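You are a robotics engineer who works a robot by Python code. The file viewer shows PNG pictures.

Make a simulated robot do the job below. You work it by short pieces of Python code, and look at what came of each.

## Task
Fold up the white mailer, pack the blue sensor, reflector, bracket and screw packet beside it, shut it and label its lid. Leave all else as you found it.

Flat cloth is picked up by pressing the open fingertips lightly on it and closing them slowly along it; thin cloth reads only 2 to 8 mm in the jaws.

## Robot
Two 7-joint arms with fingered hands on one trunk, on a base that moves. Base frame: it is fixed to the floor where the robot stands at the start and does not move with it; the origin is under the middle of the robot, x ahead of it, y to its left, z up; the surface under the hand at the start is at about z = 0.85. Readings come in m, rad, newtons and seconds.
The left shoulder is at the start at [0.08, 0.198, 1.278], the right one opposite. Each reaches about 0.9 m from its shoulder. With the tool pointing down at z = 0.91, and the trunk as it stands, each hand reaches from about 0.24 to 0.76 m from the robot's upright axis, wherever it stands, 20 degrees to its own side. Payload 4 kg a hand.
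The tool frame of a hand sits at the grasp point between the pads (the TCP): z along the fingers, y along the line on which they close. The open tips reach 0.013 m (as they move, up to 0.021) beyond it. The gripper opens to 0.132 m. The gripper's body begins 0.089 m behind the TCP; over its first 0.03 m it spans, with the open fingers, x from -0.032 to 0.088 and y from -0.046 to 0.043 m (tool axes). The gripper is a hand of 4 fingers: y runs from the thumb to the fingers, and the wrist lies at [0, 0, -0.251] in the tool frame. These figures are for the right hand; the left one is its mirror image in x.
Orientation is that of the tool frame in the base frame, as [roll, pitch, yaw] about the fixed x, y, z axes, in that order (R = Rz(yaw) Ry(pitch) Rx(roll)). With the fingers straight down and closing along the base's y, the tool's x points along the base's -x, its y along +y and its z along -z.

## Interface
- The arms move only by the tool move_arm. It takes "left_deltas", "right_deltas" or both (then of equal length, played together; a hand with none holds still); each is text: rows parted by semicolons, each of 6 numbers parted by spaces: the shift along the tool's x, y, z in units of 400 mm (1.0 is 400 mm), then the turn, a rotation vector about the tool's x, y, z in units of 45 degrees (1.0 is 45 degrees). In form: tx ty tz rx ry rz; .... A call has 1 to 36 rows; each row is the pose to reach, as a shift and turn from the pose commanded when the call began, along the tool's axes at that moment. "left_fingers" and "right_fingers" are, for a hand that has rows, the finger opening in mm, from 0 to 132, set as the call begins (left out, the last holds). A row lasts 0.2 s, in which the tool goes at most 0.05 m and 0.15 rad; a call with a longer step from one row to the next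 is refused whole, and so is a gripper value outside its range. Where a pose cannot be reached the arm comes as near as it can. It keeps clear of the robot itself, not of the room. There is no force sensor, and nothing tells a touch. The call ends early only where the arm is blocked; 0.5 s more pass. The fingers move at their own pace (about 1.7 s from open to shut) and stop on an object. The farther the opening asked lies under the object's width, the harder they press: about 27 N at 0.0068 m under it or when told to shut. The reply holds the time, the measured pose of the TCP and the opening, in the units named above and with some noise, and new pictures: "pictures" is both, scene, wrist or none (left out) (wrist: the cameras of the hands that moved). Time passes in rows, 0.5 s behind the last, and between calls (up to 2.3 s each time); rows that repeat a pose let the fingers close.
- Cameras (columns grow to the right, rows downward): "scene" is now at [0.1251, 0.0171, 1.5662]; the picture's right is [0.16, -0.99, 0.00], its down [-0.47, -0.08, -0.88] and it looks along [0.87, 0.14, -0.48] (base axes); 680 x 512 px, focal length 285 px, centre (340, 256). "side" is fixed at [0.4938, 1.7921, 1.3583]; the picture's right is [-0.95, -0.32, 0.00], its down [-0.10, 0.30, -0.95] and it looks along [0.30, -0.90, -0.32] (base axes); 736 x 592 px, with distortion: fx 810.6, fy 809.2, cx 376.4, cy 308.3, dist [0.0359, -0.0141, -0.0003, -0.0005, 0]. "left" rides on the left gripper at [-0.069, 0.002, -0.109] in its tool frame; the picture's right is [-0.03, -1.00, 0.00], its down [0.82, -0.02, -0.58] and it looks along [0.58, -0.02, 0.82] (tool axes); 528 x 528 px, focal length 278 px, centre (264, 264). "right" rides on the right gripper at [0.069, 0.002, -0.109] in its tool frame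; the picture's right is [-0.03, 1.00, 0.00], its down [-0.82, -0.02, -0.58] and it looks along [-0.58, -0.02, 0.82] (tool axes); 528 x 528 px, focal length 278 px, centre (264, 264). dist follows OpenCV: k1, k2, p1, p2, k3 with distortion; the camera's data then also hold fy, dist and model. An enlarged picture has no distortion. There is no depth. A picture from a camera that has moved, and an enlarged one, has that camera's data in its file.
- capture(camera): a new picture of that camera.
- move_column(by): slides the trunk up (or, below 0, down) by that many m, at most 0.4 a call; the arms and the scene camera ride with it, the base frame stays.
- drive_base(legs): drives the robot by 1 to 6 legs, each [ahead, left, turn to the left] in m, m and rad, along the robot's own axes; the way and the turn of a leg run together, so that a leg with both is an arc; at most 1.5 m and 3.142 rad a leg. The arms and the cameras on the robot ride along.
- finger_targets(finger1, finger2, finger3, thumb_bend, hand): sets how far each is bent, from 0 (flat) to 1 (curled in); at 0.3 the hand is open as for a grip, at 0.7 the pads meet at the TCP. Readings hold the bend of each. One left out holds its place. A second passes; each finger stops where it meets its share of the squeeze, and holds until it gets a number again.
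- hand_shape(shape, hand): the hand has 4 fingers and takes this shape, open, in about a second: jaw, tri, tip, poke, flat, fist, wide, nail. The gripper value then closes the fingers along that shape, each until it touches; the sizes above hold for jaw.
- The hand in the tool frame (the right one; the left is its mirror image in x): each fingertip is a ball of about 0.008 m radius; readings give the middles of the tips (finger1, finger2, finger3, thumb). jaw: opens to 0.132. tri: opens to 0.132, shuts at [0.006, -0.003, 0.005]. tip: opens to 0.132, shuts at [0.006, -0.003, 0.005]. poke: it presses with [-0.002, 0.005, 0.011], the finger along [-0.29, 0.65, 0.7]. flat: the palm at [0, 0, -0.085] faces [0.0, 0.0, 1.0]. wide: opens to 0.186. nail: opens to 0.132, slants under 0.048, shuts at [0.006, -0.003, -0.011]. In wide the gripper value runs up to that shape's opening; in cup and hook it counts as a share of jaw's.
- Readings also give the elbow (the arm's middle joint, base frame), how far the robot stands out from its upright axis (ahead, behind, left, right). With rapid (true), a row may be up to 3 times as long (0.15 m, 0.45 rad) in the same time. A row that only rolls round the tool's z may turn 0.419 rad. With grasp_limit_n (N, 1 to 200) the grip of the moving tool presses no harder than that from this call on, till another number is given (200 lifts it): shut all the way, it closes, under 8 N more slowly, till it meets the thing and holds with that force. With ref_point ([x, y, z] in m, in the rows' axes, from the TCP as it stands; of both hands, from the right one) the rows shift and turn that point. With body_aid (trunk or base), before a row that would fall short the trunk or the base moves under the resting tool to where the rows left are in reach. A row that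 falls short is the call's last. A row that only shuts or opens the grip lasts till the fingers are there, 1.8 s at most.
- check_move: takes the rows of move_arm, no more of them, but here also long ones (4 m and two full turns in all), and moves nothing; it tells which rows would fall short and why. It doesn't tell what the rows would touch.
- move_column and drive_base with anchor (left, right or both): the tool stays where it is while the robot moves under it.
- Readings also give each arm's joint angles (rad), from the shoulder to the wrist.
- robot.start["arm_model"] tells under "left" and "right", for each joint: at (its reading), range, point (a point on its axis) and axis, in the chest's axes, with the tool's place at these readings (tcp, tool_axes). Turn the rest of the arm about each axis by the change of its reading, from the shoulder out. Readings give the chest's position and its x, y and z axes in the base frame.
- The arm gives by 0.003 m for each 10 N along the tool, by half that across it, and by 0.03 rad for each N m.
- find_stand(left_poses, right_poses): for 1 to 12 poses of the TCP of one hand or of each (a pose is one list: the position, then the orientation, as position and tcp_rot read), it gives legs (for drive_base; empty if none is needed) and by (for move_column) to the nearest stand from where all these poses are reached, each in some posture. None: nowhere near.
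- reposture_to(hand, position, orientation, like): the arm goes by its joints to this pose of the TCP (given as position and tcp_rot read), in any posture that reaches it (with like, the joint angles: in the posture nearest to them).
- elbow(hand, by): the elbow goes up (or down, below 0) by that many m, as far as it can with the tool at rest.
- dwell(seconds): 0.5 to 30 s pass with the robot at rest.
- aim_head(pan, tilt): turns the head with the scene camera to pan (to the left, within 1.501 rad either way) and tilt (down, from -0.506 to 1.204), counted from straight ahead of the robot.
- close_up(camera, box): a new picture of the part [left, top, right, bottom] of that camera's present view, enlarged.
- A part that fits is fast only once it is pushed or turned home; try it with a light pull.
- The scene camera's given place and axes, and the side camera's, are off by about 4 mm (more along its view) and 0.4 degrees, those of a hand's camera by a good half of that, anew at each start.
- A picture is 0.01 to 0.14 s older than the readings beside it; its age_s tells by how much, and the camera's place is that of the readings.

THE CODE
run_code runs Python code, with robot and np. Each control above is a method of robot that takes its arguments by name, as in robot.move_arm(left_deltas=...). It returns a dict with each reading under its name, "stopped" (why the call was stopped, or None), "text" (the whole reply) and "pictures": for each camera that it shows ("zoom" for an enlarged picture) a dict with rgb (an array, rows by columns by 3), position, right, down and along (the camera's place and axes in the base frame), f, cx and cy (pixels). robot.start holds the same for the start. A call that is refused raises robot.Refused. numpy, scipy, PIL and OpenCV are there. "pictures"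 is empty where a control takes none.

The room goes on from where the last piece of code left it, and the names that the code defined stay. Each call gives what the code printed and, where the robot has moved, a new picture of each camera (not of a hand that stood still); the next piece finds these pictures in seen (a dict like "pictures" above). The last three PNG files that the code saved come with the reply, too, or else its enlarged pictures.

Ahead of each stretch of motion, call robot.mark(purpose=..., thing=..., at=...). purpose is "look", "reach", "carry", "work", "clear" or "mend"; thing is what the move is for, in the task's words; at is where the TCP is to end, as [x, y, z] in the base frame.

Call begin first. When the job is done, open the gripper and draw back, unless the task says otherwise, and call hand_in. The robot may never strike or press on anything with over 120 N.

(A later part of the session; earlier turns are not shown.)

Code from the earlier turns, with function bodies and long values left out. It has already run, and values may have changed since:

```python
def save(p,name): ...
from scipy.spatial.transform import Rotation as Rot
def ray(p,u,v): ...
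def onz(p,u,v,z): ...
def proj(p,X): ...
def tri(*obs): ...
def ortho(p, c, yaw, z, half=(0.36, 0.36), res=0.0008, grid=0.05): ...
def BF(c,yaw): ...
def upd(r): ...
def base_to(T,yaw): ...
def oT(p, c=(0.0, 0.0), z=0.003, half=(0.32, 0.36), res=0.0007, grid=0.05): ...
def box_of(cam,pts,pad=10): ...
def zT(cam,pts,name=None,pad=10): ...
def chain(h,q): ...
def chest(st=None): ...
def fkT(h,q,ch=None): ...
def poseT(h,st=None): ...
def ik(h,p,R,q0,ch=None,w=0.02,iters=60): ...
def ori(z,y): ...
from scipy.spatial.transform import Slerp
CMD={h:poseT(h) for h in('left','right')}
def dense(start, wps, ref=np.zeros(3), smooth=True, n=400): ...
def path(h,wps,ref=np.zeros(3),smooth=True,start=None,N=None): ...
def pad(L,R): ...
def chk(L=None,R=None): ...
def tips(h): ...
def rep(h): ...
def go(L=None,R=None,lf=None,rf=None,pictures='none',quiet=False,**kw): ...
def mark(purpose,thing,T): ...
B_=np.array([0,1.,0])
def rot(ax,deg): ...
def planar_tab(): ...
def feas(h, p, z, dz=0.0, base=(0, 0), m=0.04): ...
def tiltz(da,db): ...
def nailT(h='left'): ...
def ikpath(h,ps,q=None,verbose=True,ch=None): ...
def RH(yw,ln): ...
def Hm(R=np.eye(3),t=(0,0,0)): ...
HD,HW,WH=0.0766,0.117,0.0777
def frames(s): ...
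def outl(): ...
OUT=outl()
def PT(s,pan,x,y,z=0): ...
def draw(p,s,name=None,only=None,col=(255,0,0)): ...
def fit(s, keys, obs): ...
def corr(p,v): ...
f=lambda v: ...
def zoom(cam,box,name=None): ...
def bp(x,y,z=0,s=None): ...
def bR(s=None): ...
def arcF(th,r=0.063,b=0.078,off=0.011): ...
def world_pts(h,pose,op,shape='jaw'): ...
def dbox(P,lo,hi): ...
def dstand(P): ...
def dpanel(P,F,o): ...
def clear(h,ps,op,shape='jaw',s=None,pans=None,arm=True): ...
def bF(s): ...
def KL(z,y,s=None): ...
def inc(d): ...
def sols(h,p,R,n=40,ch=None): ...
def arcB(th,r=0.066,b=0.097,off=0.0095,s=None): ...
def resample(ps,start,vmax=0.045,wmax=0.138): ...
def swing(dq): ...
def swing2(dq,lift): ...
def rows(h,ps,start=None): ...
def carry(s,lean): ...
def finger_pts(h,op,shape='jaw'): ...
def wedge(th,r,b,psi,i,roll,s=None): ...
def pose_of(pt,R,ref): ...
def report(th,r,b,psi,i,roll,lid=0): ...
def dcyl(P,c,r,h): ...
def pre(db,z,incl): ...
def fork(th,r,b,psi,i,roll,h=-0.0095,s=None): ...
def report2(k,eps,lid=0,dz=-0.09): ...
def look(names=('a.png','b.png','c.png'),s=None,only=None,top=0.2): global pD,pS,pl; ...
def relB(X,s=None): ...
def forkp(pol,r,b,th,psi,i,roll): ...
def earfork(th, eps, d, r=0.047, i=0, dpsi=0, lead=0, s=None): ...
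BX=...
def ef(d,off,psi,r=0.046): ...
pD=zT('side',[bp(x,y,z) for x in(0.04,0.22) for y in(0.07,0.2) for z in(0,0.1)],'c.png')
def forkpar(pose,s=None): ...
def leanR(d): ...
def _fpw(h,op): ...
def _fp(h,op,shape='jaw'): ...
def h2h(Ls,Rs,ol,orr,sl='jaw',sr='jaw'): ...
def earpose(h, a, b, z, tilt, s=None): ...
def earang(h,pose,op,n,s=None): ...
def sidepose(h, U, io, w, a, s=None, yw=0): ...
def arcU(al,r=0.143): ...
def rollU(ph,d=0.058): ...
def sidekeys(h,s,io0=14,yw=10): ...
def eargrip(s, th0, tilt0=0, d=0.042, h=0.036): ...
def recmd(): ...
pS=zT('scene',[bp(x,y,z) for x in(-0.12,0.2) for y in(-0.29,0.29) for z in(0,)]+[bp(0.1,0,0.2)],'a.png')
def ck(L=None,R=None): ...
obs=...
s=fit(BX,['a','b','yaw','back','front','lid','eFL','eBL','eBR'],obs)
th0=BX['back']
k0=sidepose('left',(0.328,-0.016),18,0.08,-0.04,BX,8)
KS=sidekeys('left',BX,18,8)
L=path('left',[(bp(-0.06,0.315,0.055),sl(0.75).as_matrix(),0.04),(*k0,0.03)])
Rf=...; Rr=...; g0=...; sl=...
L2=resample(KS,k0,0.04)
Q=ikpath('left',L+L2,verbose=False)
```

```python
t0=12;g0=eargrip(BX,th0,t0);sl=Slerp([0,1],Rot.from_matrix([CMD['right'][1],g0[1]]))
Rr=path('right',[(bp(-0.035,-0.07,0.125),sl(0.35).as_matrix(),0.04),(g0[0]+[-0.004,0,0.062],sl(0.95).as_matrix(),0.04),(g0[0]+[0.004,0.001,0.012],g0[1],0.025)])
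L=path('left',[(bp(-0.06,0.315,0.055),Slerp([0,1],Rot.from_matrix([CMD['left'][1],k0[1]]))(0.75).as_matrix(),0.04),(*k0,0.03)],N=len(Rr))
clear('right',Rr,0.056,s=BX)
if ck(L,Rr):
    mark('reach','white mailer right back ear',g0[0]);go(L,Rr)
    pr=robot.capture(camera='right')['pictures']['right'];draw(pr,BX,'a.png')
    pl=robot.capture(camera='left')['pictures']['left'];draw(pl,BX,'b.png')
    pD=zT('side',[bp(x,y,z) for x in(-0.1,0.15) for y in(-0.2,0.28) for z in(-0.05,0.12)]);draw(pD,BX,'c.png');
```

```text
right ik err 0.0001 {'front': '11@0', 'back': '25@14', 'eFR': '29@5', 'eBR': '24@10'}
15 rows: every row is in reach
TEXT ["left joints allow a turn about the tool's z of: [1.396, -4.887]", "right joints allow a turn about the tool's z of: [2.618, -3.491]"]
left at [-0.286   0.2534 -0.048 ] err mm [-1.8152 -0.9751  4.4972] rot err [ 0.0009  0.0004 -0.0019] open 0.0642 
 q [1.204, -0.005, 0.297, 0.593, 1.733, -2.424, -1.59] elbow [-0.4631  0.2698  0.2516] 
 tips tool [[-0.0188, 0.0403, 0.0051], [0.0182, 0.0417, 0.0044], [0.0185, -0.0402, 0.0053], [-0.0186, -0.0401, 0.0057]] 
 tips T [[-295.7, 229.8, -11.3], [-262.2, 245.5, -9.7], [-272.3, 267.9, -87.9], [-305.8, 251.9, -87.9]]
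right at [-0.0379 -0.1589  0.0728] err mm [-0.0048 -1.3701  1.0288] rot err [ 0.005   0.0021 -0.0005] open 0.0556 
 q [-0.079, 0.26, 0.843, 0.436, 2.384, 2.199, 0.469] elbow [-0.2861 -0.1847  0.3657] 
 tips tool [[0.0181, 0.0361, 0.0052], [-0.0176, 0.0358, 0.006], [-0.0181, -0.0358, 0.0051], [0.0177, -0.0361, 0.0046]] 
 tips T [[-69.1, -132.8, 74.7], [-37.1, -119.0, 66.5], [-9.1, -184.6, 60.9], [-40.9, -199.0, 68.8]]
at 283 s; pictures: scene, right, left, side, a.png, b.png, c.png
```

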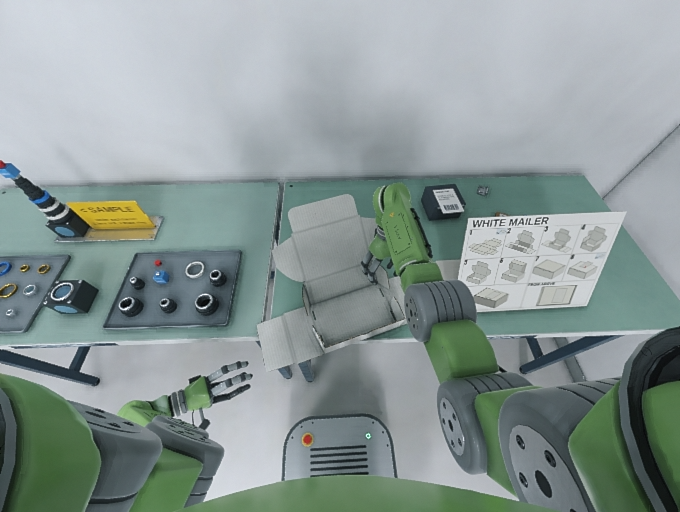

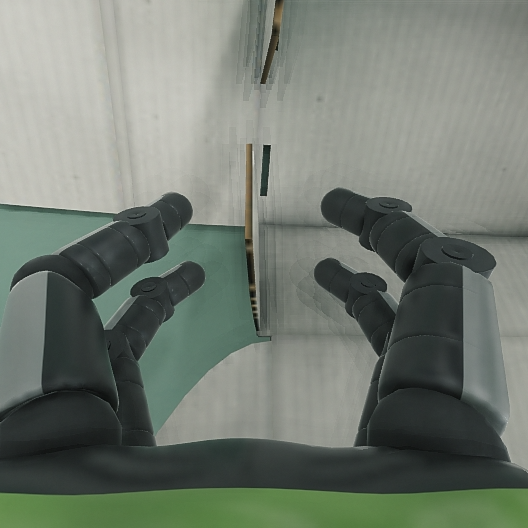

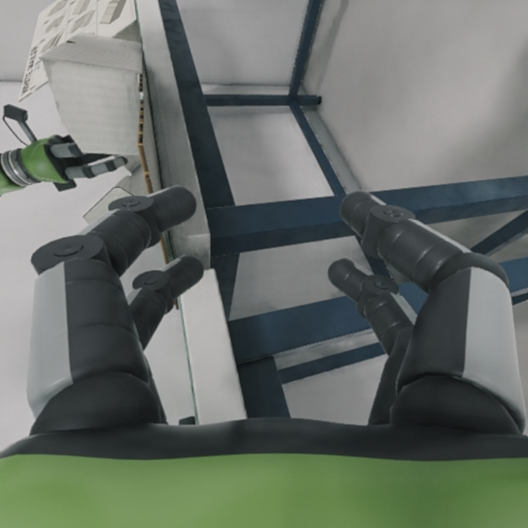

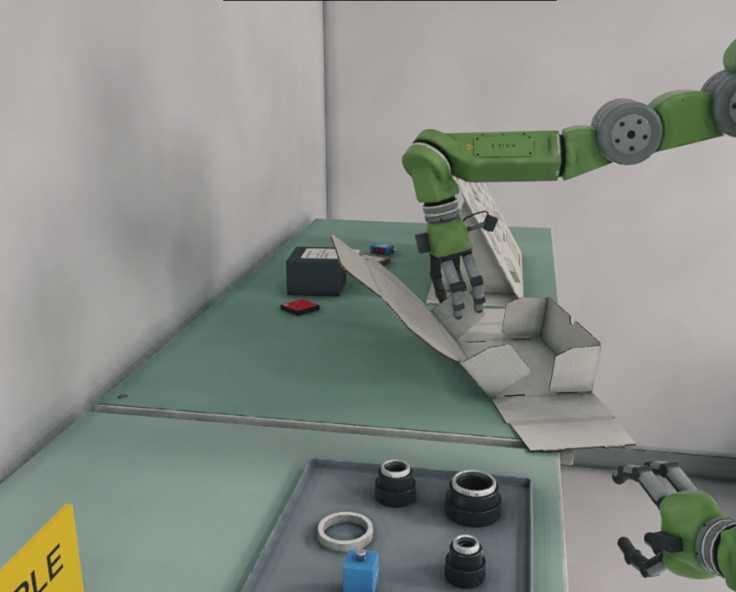

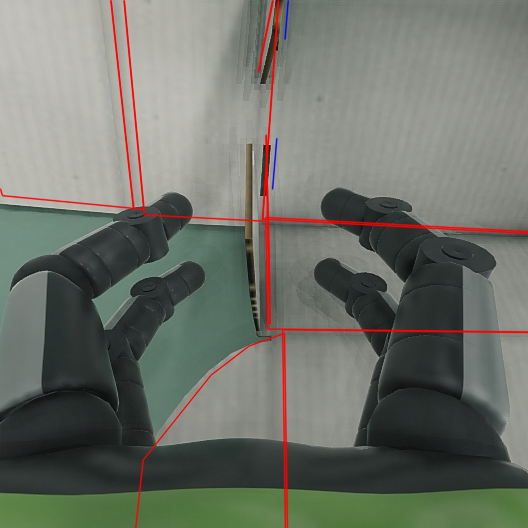

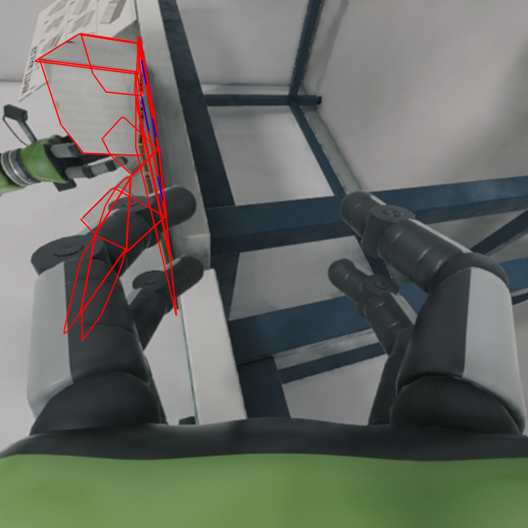

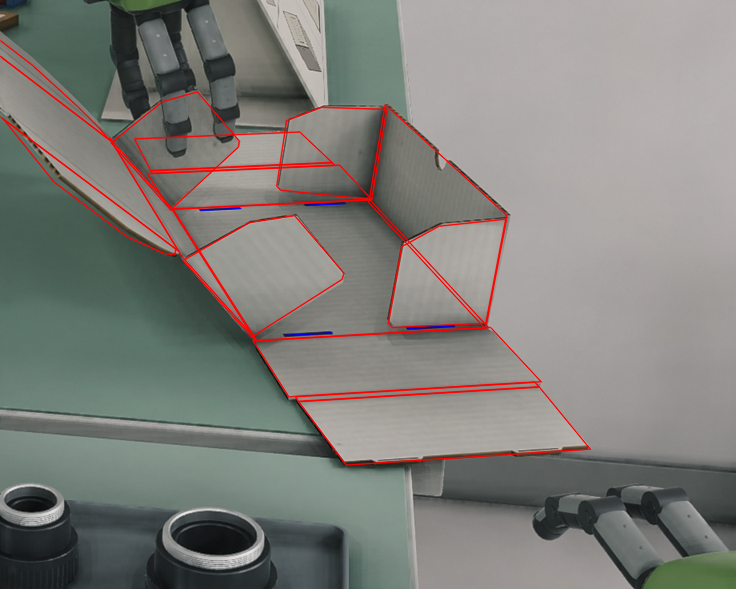

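```python
obs=[(pr,267,145,'base',0.025,-0.1118),(pr,264,196,'base',0.056,-0.1118),(pr,248,144,'eBR',0.0723,0.03,0),(pr,271,339,'back',0.0777,-0.1065),(pr,258,331,'eBR',0,0.0745,0),(pr,249,240,'eBR',0.0723,0.058,0),(pr,120,213,'iR',0.0,0.074)]
sR=fit(BX,['a','b'],[obs[i] for i in(0,1,3,4)])
BX.update(a=(sR['a']*2+BX['a'])/3,b=sR['b']);Rb=bR(BX)
g0=eargrip(BX,th0,t0);offR=np.array([0.0,0.0013,-0.001])
Rr=path('right',[(g0[0]+offR,g0[1],0.01)])
mark('reach','white mailer right back ear',g0[0]);go(None,Rr,quiet=True);go(None,[CMD['right']],rf=0);
print(relB(tips('right')))
pr=robot.capture(camera='right')['pictures']['right'];draw(pr,BX,'a.png');
```

```text
{'a': -0.1363, 'b': -0.0667} res mm [0.9 0.4 1.8 0.5]
TEXT ["right joints allow a turn about the tool's z of: [2.618, -3.491]"]
TEXT ["right joints allow a turn about the tool's z of: [2.618, -3.491]"]
right at [-0.037  -0.1623  0.0598] err mm [ 0.4179 -1.5853  1.0288] rot err [ 0.005   0.0021 -0.0005] open 0.0002 
 q [-0.073, 0.276, 0.792, 0.442, 2.409, 2.155, 0.489] elbow [-0.281  -0.1843  0.3604] 
 tips tool [[0.0173, 0.0067, 0.0054], [-0.0183, 0.0077, 0.0051], [-0.0177, -0.0076, 0.0063], [0.0186, -0.0079, 0.0045]] 
 tips T [[-56.3, -163.0, 58.7], [-24.7, -148.1, 51.7], [-19.7, -162.4, 49.3], [-51.7, -176.9, 58.6]]
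[[ 0.0505 -0.116   0.0587]
 [ 0.0851 -0.111   0.0517]
 [ 0.0857 -0.1261  0.0493]
 [ 0.0509 -0.1307  0.0586]]
at 286 s; pictures: scene, right, side, a.png
```

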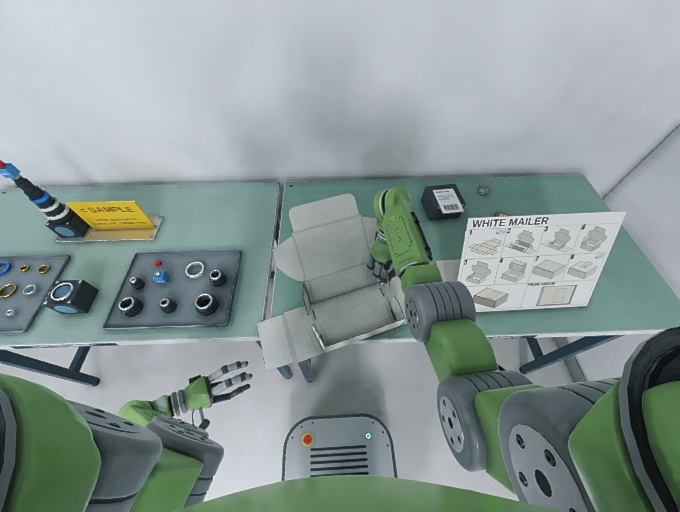

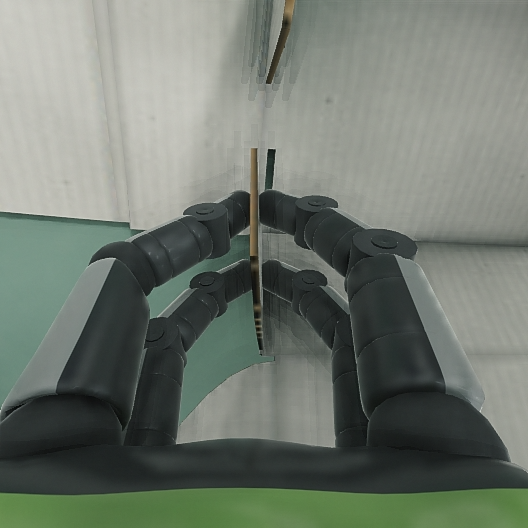

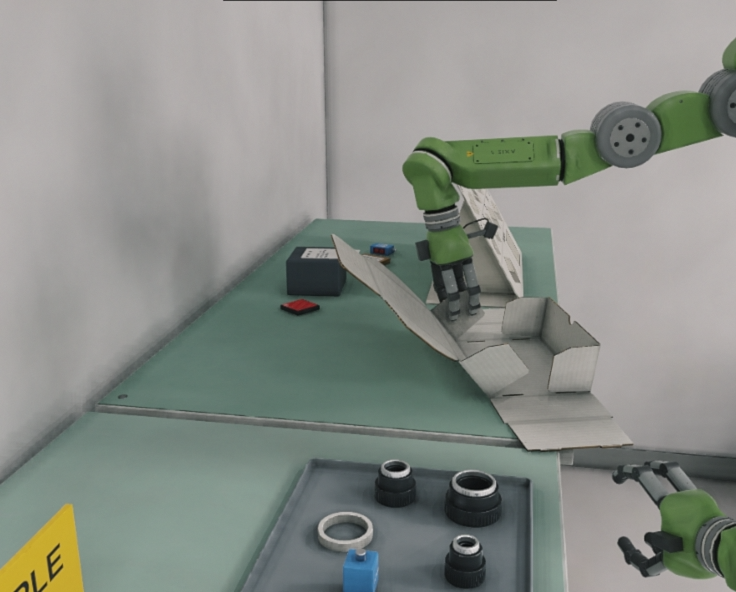

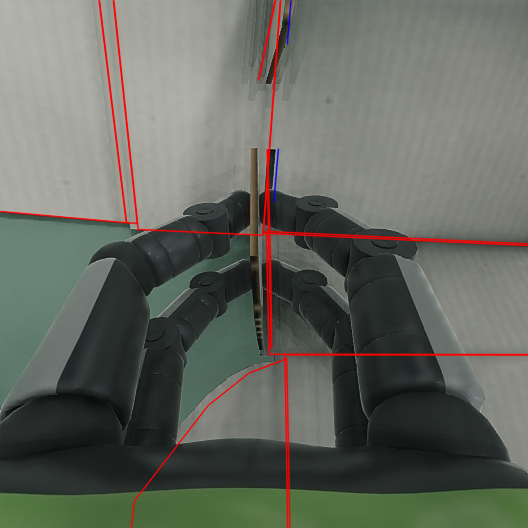

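```python
def about(pose,pt,ax,deg):
    M=rot(ax,deg);return (pt+M@(pose[0]-pt),M@pose[1])
hp=bp(HD,0,0.0015);ax=Rb@B_;c0=CMD['right']
Rr=[about(c0,hp,ax,-d) for d in np.linspace(0,88-th0,9)[1:]];Rr=[(p-[0,0,0.001*(i+1)/8],R) for i,(p,R) in enumerate(Rr)]
if ck(None,Rr):
    mark('work','white mailer back wall',Rr[-1][0]);go(None,Rr)
    BX.update(back=87,lid=-7);look(top=0.28)
    pr=robot.capture(camera='right')['pictures']['right'];draw(pr,BX,'c.png');
```

```text
8 rows: every row is in reach
TEXT ["right joints allow a turn about the tool's z of: [2.269, -3.491]"]
right at [-0.0691 -0.1725  0.044 ] err mm [ 0.6473 -1.914   3.0242] rot err [-0.0008  0.0009  0.0051] open 0.0002 
 q [0.059, -0.305, 0.511, 1.543, 2.878, 1.613, 0.595] elbow [-0.4761 -0.2002  0.2505] 
 tips tool [[0.0182, 0.0066, 0.0044], [-0.0185, 0.0062, 0.0047], [-0.018, -0.0059, 0.0047], [0.0175, -0.0058, 0.0045]] 
 tips T [[-85.0, -172.5, 32.1], [-54.7, -159.1, 47.9], [-50.1, -170.3, 47.6], [-79.2, -183.5, 32.3]]
at 289 s; pictures: scene, right, side, a.png, b.png, c.png
```

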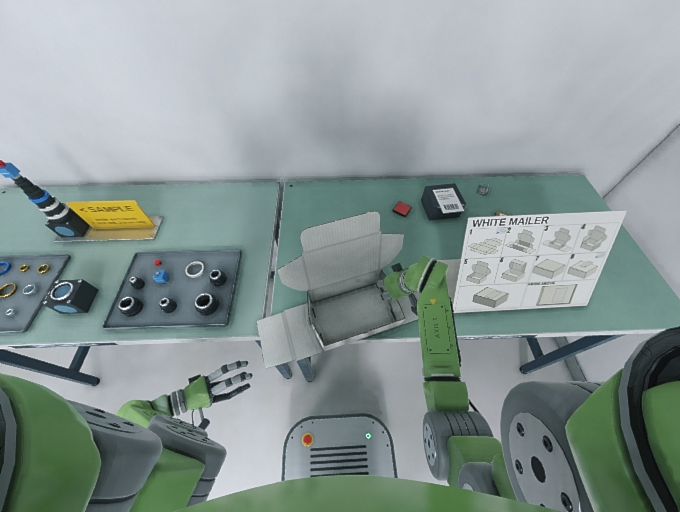

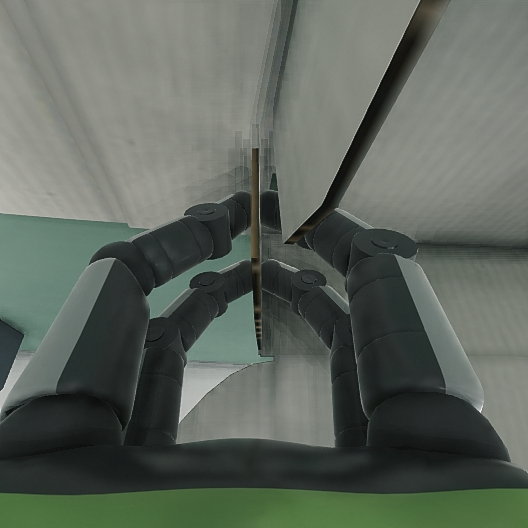

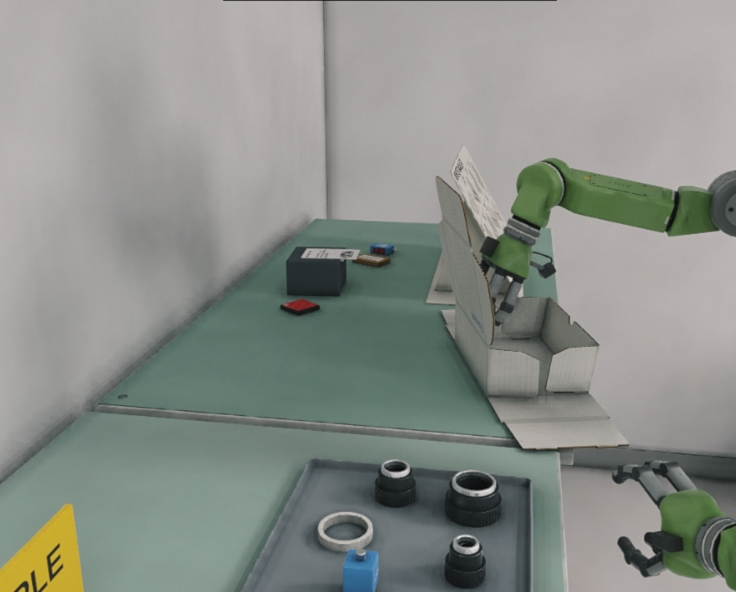

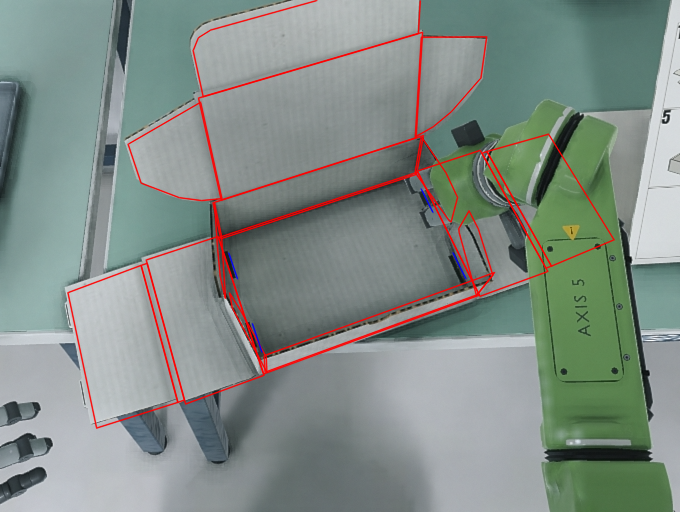

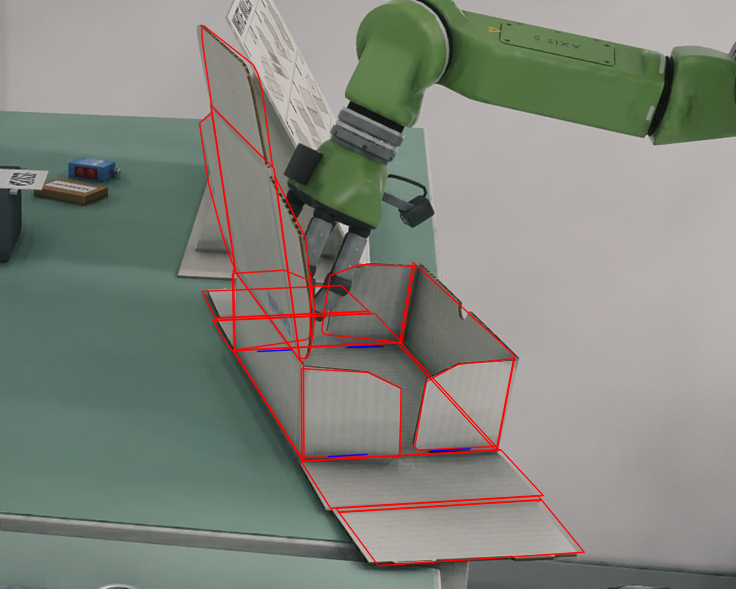

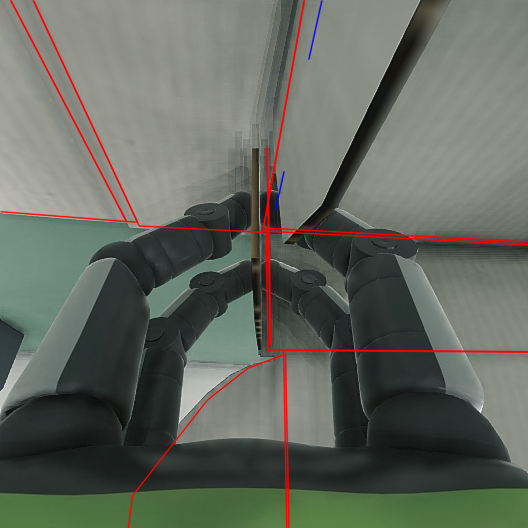

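```python
offL=np.array([0.002,0.001,-0.003])
def sk(h,U,io,a,yw=0,w=0.08,s=None):
    p,R=sidepose(h,U,io,w,a,s,yw);return (p+(offL if h=='left' else offR),R)
KA=[(*sk('left',(0.298,-0.018),18,-0.044,8),0.02),(*sk('left',(0.266,-0.011),18,-0.044,8),0.012),(*sk('left',arcU(20),18,-0.044,8),0.015),(*sk('left',arcU(46),16,-0.044,7),0.018)]
KB=[sk('left',arcU(70,0.141),10,-0.022,3),sk('left',arcU(89,0.139),8,0.004),sk('left',rollU(25),17,0.004),sk('left',rollU(50),38,0.004),sk('left',rollU(75),55,0.004),sk('left',rollU(100,0.06),72,0.002),sk('left',(0.049,0.047),90,0)]
L=path('left',KA);print(len(L));clear('left',L,0.064)
L2=resample(KB,L[-1],0.03);h2h(L2,[CMD['right']],0.064,0.002);ck(L+L2)
if ck(L):
    mark('work','white mailer left side wall',L[-1][0]);go(L);rep('right')
    BX.update(oL=46);look(top=0.2)
    pl=robot.capture(camera='left')['pictures']['left'];draw(pl,BX,'c.png');
```

```text
12
left ik err 0.0001 {'table': '18@5'}
hand to hand 84 @ 14
27 rows: every row is in reach
12 rows: every row is in reach
TEXT ["left joints allow a turn about the tool's z of: [1.92, -1.396]"]
left at [-0.2535  0.1488  0.0628] err mm [-3.3533 -0.5294  5.1059] rot err [-0.0041 -0.0007  0.0035] open 0.0641 
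 q [0.888, -0.761, 1.005, 0.904, 1.993, -2.358, -1.246] elbow [-0.5212  0.1633  0.289 ] 
 tips tool [[-0.0188, 0.0403, 0.0051], [0.0182, 0.0417, 0.0044], [0.0185, -0.0402, 0.0053], [-0.0186, -0.0401, 0.0057]] 
 tips T [[-264.1, 126.6, 100.2], [-230.5, 142.1, 101.7], [-239.0, 161.7, 22.7], [-272.7, 146.1, 22.7]]
right at [-0.0698 -0.1747  0.0433] err mm [-0.008  -4.0355  2.3242] rot err [0.0078 0.0037 0.0015] open 0.0002 
 q [0.066, -0.232, 0.375, 1.644, 2.862, 1.665, 0.581] elbow [-0.476  -0.2021  0.2384] 
 tips tool [[0.018, 0.0062, 0.0039], [-0.0182, 0.0036, 0.0033], [-0.0175, -0.0076, 0.0054], [0.0193, -0.0053, 0.0042]] 
 tips T [[-85.6, -174.9, 32.0], [-55.0, -164.1, 48.3], [-50.1, -174.1, 46.0], [-81.8, -185.8, 31.0]]
at 292 s; pictures: scene, left, side, a.png, b.png, c.png
```

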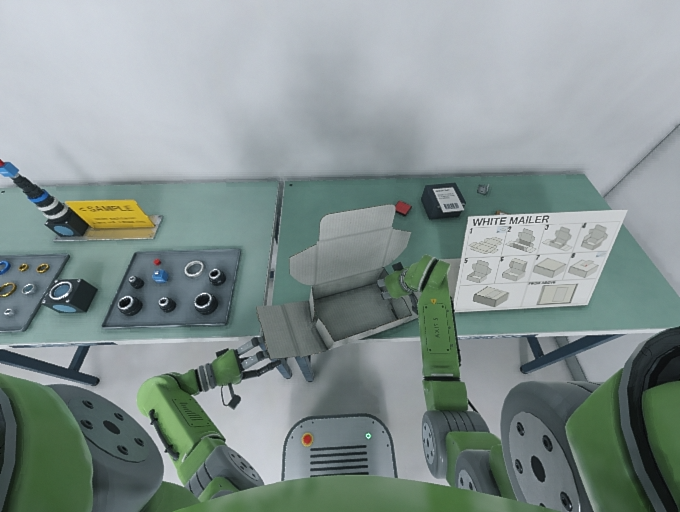

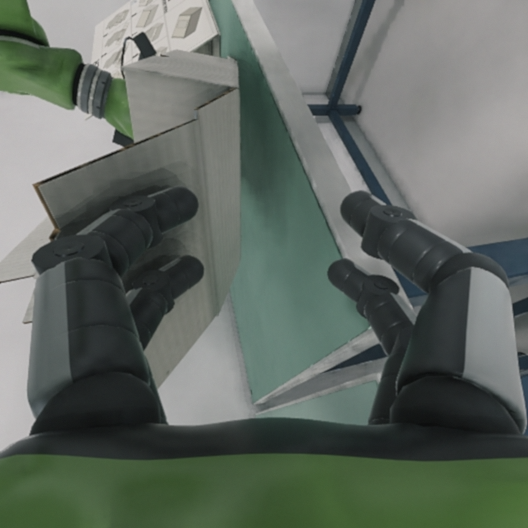

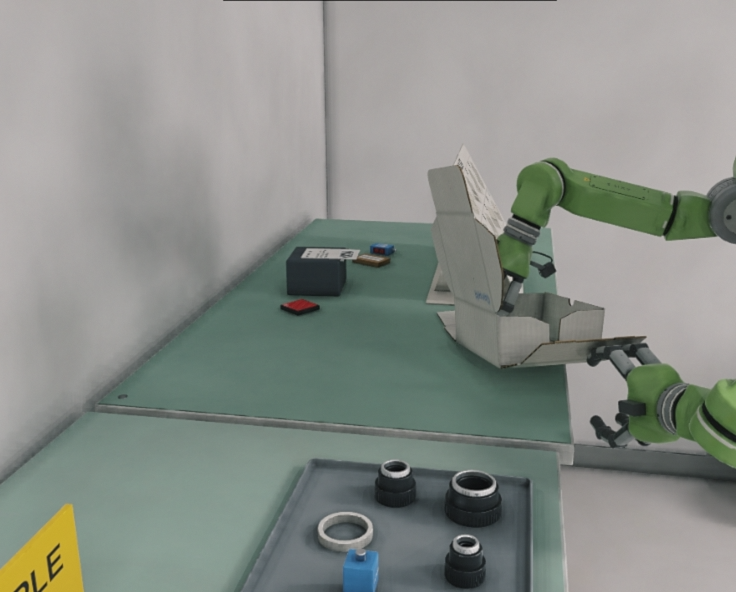

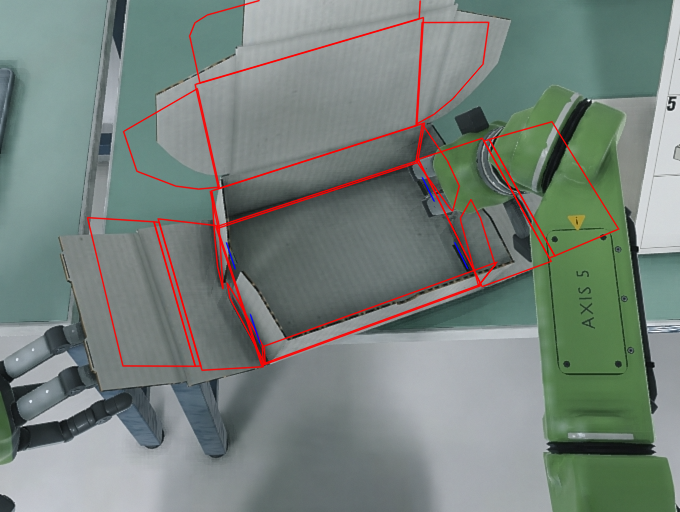

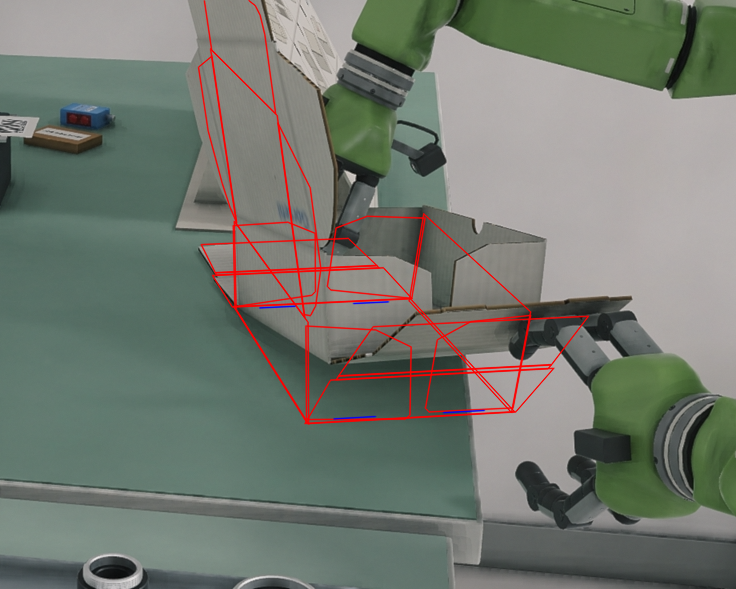

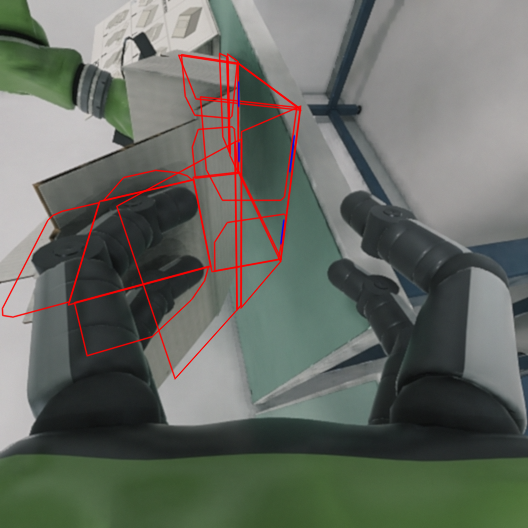

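```python
save(pS,'a.png');save(pD,'b.png');save(pl,'c.png')
```

```text
at 292 s; pictures: a.png, b.png, c.png
```

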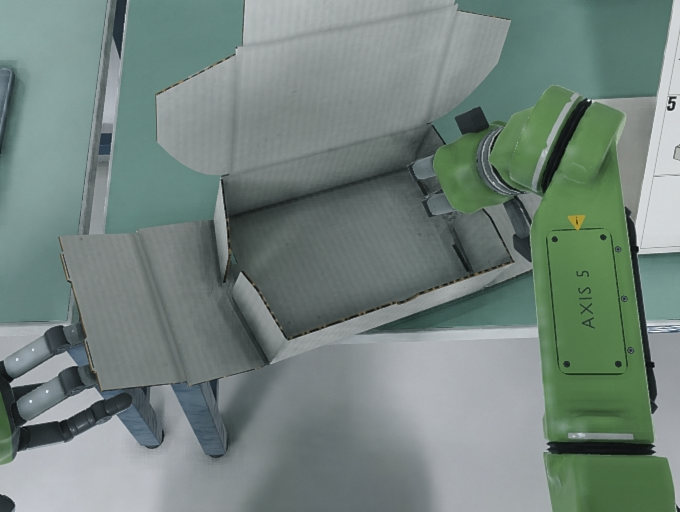

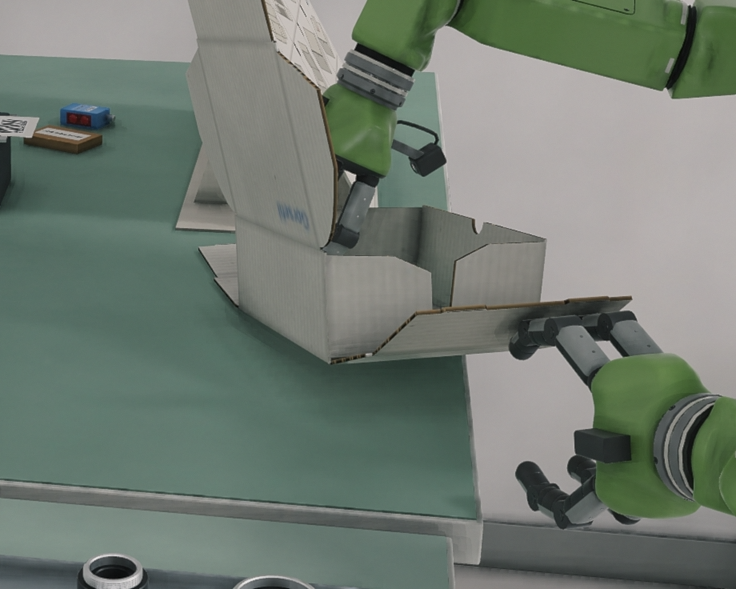

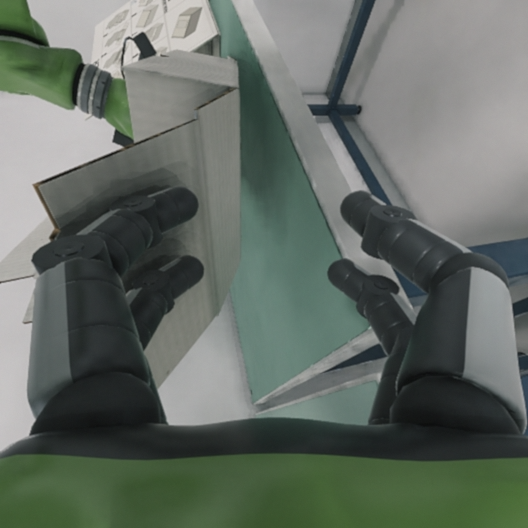

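```python
obs=[(pS,60,237,'iL',0.078,-0.0705),(pS,100,389,'iL',0.078,0.0705),(pS,135,229,'oL',0.079,-0.078),(pS,191,384,'oL',0.079,0.078),(pS,156,95,'fL',0.07,-0.118),(pS,510,20,'fR',0.07,0.118),(pS,289,340,'front',0.0777,-0.115,0),(pS,513,261,'front',0.0777,0.115,0),(pS,224,175,'back',0.0777,0.115,0),(pS,269,364,'base',-0.0766,0.117,0),
(pD,632,297,'iL',0.078,0.0705),(pD,415,311,'iL',0.078,-0.0705),(pD,330,362,'base',0.0766,0.117,0),(pD,546,239,'front',0.0777,-0.115,0),(pD,422,206,'front',0.0777,0.115,0),(pD,326,252,'back',0.0777,0.115,0),(pD,239,306,'base',0.0766,-0.117,0),(pD,431,271,'eBL',0.0723,-0.058,0),(pD,455,261,'eFL',0.0723,0.058,0),
(pl,33,184,'iL',0.078,0.0705,0),(pl,197,119,'oL',0.079,0.078,0),(pl,239,87,'base',-0.0766,0.117,0),(pl,124,59,'front',0.0777,-0.115,0)]
s=fit(dict(BX,roll=13,z=0.028,oL=17),['a','b','z','yaw','roll','pitch','oL','gL','back','front','lid','eFL','eBL'],obs)
sTip=s
for n,x in(('oL',0),('oL',0.079),('iL',0.078)):print(n,x,relB(PT(s,n,x,0.045)))
P,rr=world_pts('left',poseT('left'),0.064);d=dpanel(P,frames(s)['iL'],OUT['iL'])-rr;print(np.round(d[:48].reshape(12,4)[:,[0,2]].T*1000));print(relB(P[:48].reshape(12,4,3)[:,0]).round(3))
draw(pl,s,'a.png');draw(pD,s,'b.png');
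```

```text
{'a': -0.145, 'b': -0.0678, 'z': 0.0269, 'yaw': 19.6291, 'roll': 11.0866, 'pitch': -0.5615, 'oL': 13.4286, 'gL': 15.5138, 'back': 89.0893, 'front': 82.24, 'lid': -11.7039, 'eFL': 81.7669, 'eBL': 81.1758} res mm [1.5 1.4 3.2 1.3 0.8 1.3 0.5 1.6 1.6 2.5 1.8 1.  1.8 1.9 2.  1.2 2.  3.4 0.9 2.8 7.1 0.7 4.7]
oL 0 [-0.0568  0.1136  0.0489]
oL 0.079 [-0.0603  0.1854  0.0817]
iL 0.078 [-0.0637  0.25    0.136 ]
[[48. 38. 28. 19.  9.  3.  1. -0. -1. -0.  1.  2.]
 [45. 35. 25. 16.  6.  1. -1. -2. -3. -2. -1.  0.]]
[[-0.038  0.309  0.118]
 [-0.036  0.3    0.122]
 [-0.035  0.291  0.126]
 [-0.034  0.282  0.13 ]
 [-0.033  0.272  0.134]
 [-0.032  0.265  0.13 ]
 [-0.031  0.258  0.125]
 [-0.03   0.251  0.121]
 [-0.029  0.243  0.117]
 [-0.029  0.238  0.111]
 [-0.028  0.232  0.106]
 [-0.027  0.226  0.1  ]]
at 292 s; pictures: a.png, b.png
```

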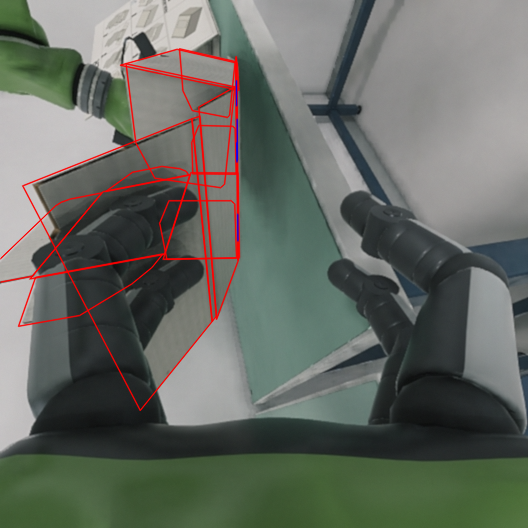

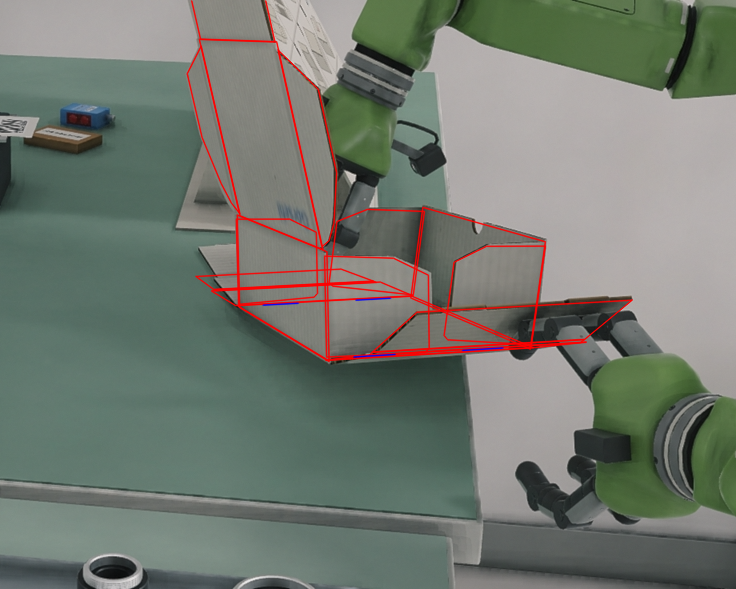

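```python
cUp=CMD['right'];Rr=[about(cUp,hp,ax,d) for d in np.linspace(0,11,4)[1:]]
if ck(None,Rr):
    mark('mend','white mailer back wall',Rr[-1][0]);go(None,Rr)
    look(s=sTip,top=0.2)
    pl=robot.capture(camera='left')['pictures']['left'];draw(pl,sTip,'c.png');
```

```text
3 rows: every row is in reach
TEXT ["right joints allow a turn about the tool's z of: [2.443, -3.491]"]
right at [-0.0616 -0.17    0.051 ] err mm [ 0.2296 -1.8267  2.8908] rot err [ 0.0042  0.0014 -0.0038] open 0.0002 
 q [0.012, -0.105, 0.438, 1.499, 2.641, 1.958, 0.524] elbow [-0.4235 -0.2045  0.2494] 
 tips tool [[0.018, 0.0062, 0.0039], [-0.0182, 0.0036, 0.0033], [-0.0175, -0.0076, 0.0054], [0.0193, -0.0053, 0.0042]] 
 tips T [[-79.2, -170.8, 42.8], [-46.2, -159.3, 52.7], [-41.8, -169.5, 50.1], [-75.6, -181.7, 41.8]]
at 293 s; pictures: scene, right, side, a.png, b.png, c.png
```

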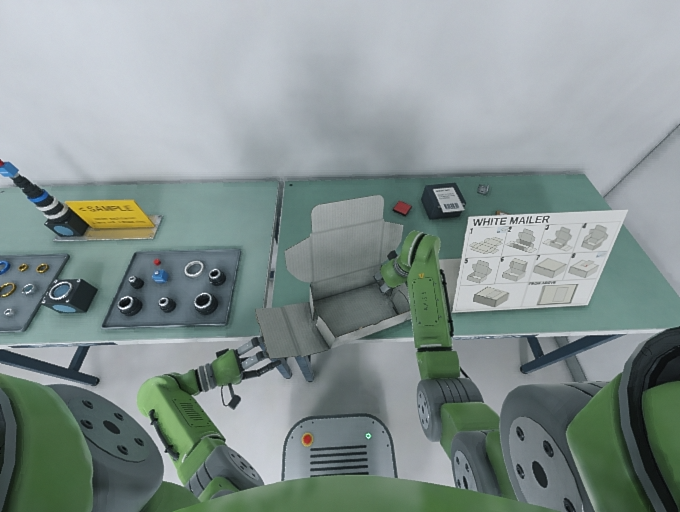

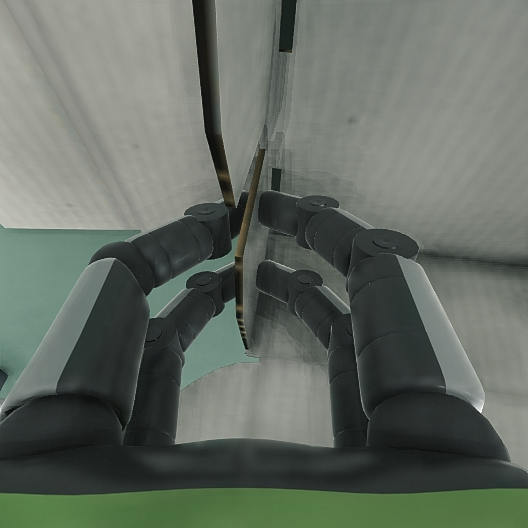

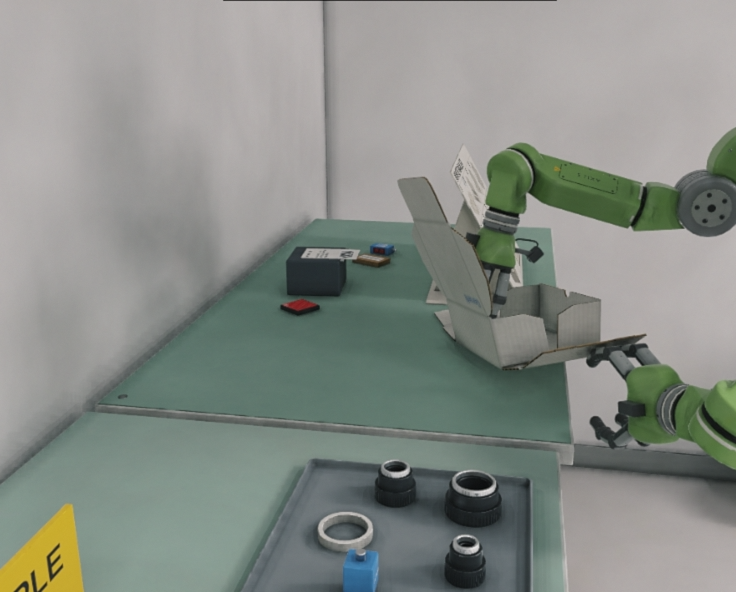

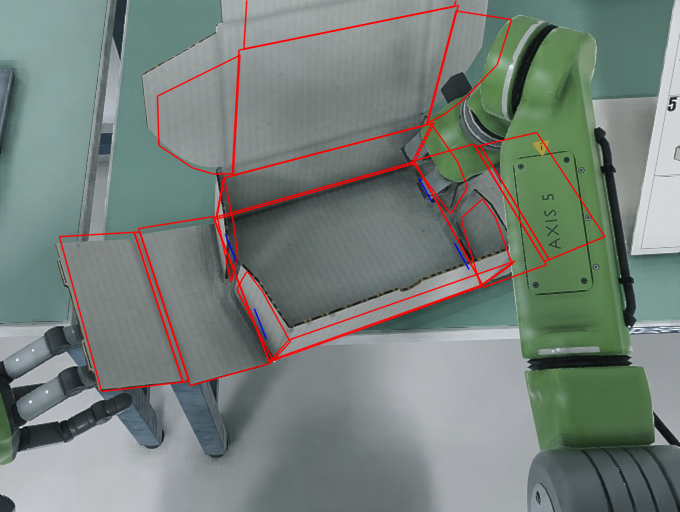

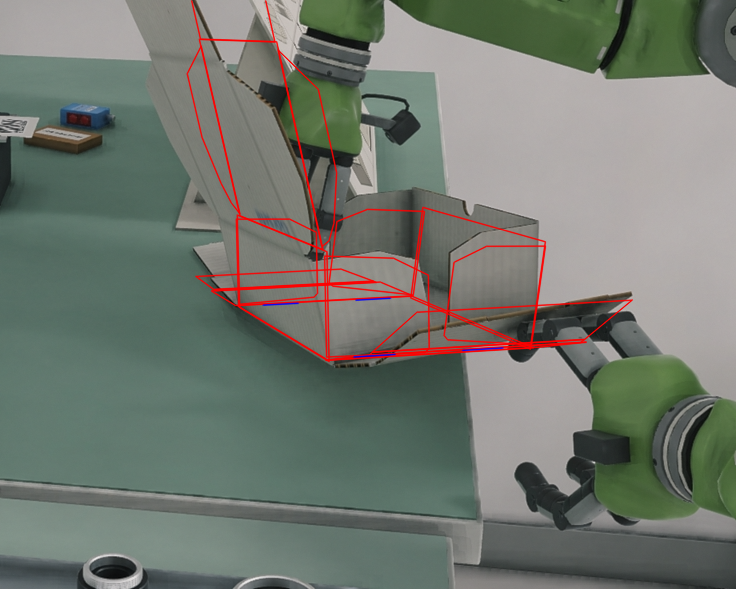

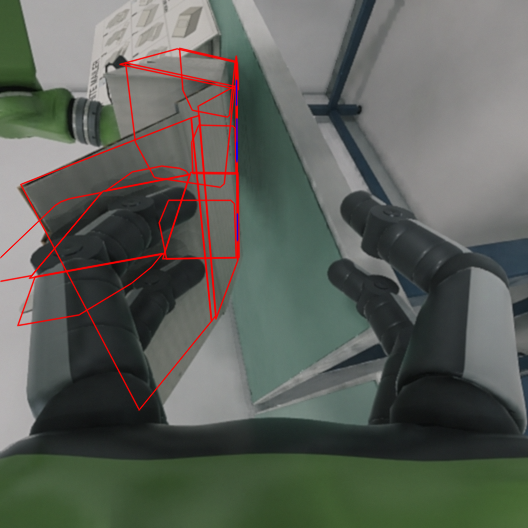

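```python
KA=[(*sk('left',(0.217,0.101),32,-0.042,7),0.012),(*sk('left',(0.203,0.108),44,-0.036,6),0.01),(*sk('left',(0.178,0.117),44,-0.02,4),0.01)]
L=path('left',KA,ref=np.array([0,0.04,0.005])) if False else None
UP=np.array([0,0.04,0.005])
def kp(K):return [(k[0]+k[1]@UP,k[1],k[2]) for k in K]
L=path('left',kp(KA),ref=UP);print(len(L));clear('left',L,0.064)
if ck(L):
    mark('work','white mailer left side wall',L[-1][0]);go(L);rep('right')
    BX.update(oL=55,gL=25,back=78);look(top=0.2)
    pl=robot.capture(camera='left')['pictures']['left'];draw(pl,BX,'c.png');
```

```text
7
left ik err 0.0001 {'table': '27@0'}
7 rows: every row is in reach
TEXT ["left joints allow a turn about the tool's z of: [1.92, -0.524]", "stopped in row 2 (left hand): the arm was blocked (arm near the robot's body); the commanded pose is now the measured one"]
STOPPED stopped in row 2 (left hand): the arm was blocked (arm near the robot's body); the commanded pose is now the measured one
left at [-0.2528  0.1489  0.0629] err mm [-33.9703  20.9123 -25.7997] rot err [-0.418  -0.1714  0.0544] open 0.0643 
 q [0.878, -0.731, 0.86, 1.112, 2.0, -2.379, -1.15] elbow [-0.5298  0.1549  0.2781] 
 tips tool [[-0.0188, 0.0403, 0.0051], [0.018, 0.0392, 0.0054], [0.0185, -0.0402, 0.0053], [-0.0186, -0.0401, 0.0057]] 
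 tips T [[-262.8, 125.4, 99.7], [-229.2, 140.5, 98.4], [-239.0, 163.2, 23.0], [-272.7, 147.7, 23.1]]
right at [-0.0618 -0.1698  0.051 ] err mm [ 0.065  -1.5967  2.8908] rot err [ 0.0073  0.0039 -0.0017] open 0.0002 
 q [0.012, -0.155, 0.543, 1.433, 2.649, 1.946, 0.527] elbow [-0.4227 -0.201   0.2552] 
 tips tool [[0.018, 0.0062, 0.0039], [-0.0182, 0.0036, 0.0033], [-0.0175, -0.0076, 0.0054], [0.0193, -0.0053, 0.0042]] 
 tips T [[-79.4, -170.5, 42.8], [-46.4, -159.0, 52.7], [-42.0, -169.2, 50.0], [-75.8, -181.5, 41.7]]
at 294 s; pictures: scene, side, a.png, b.png, c.png
```

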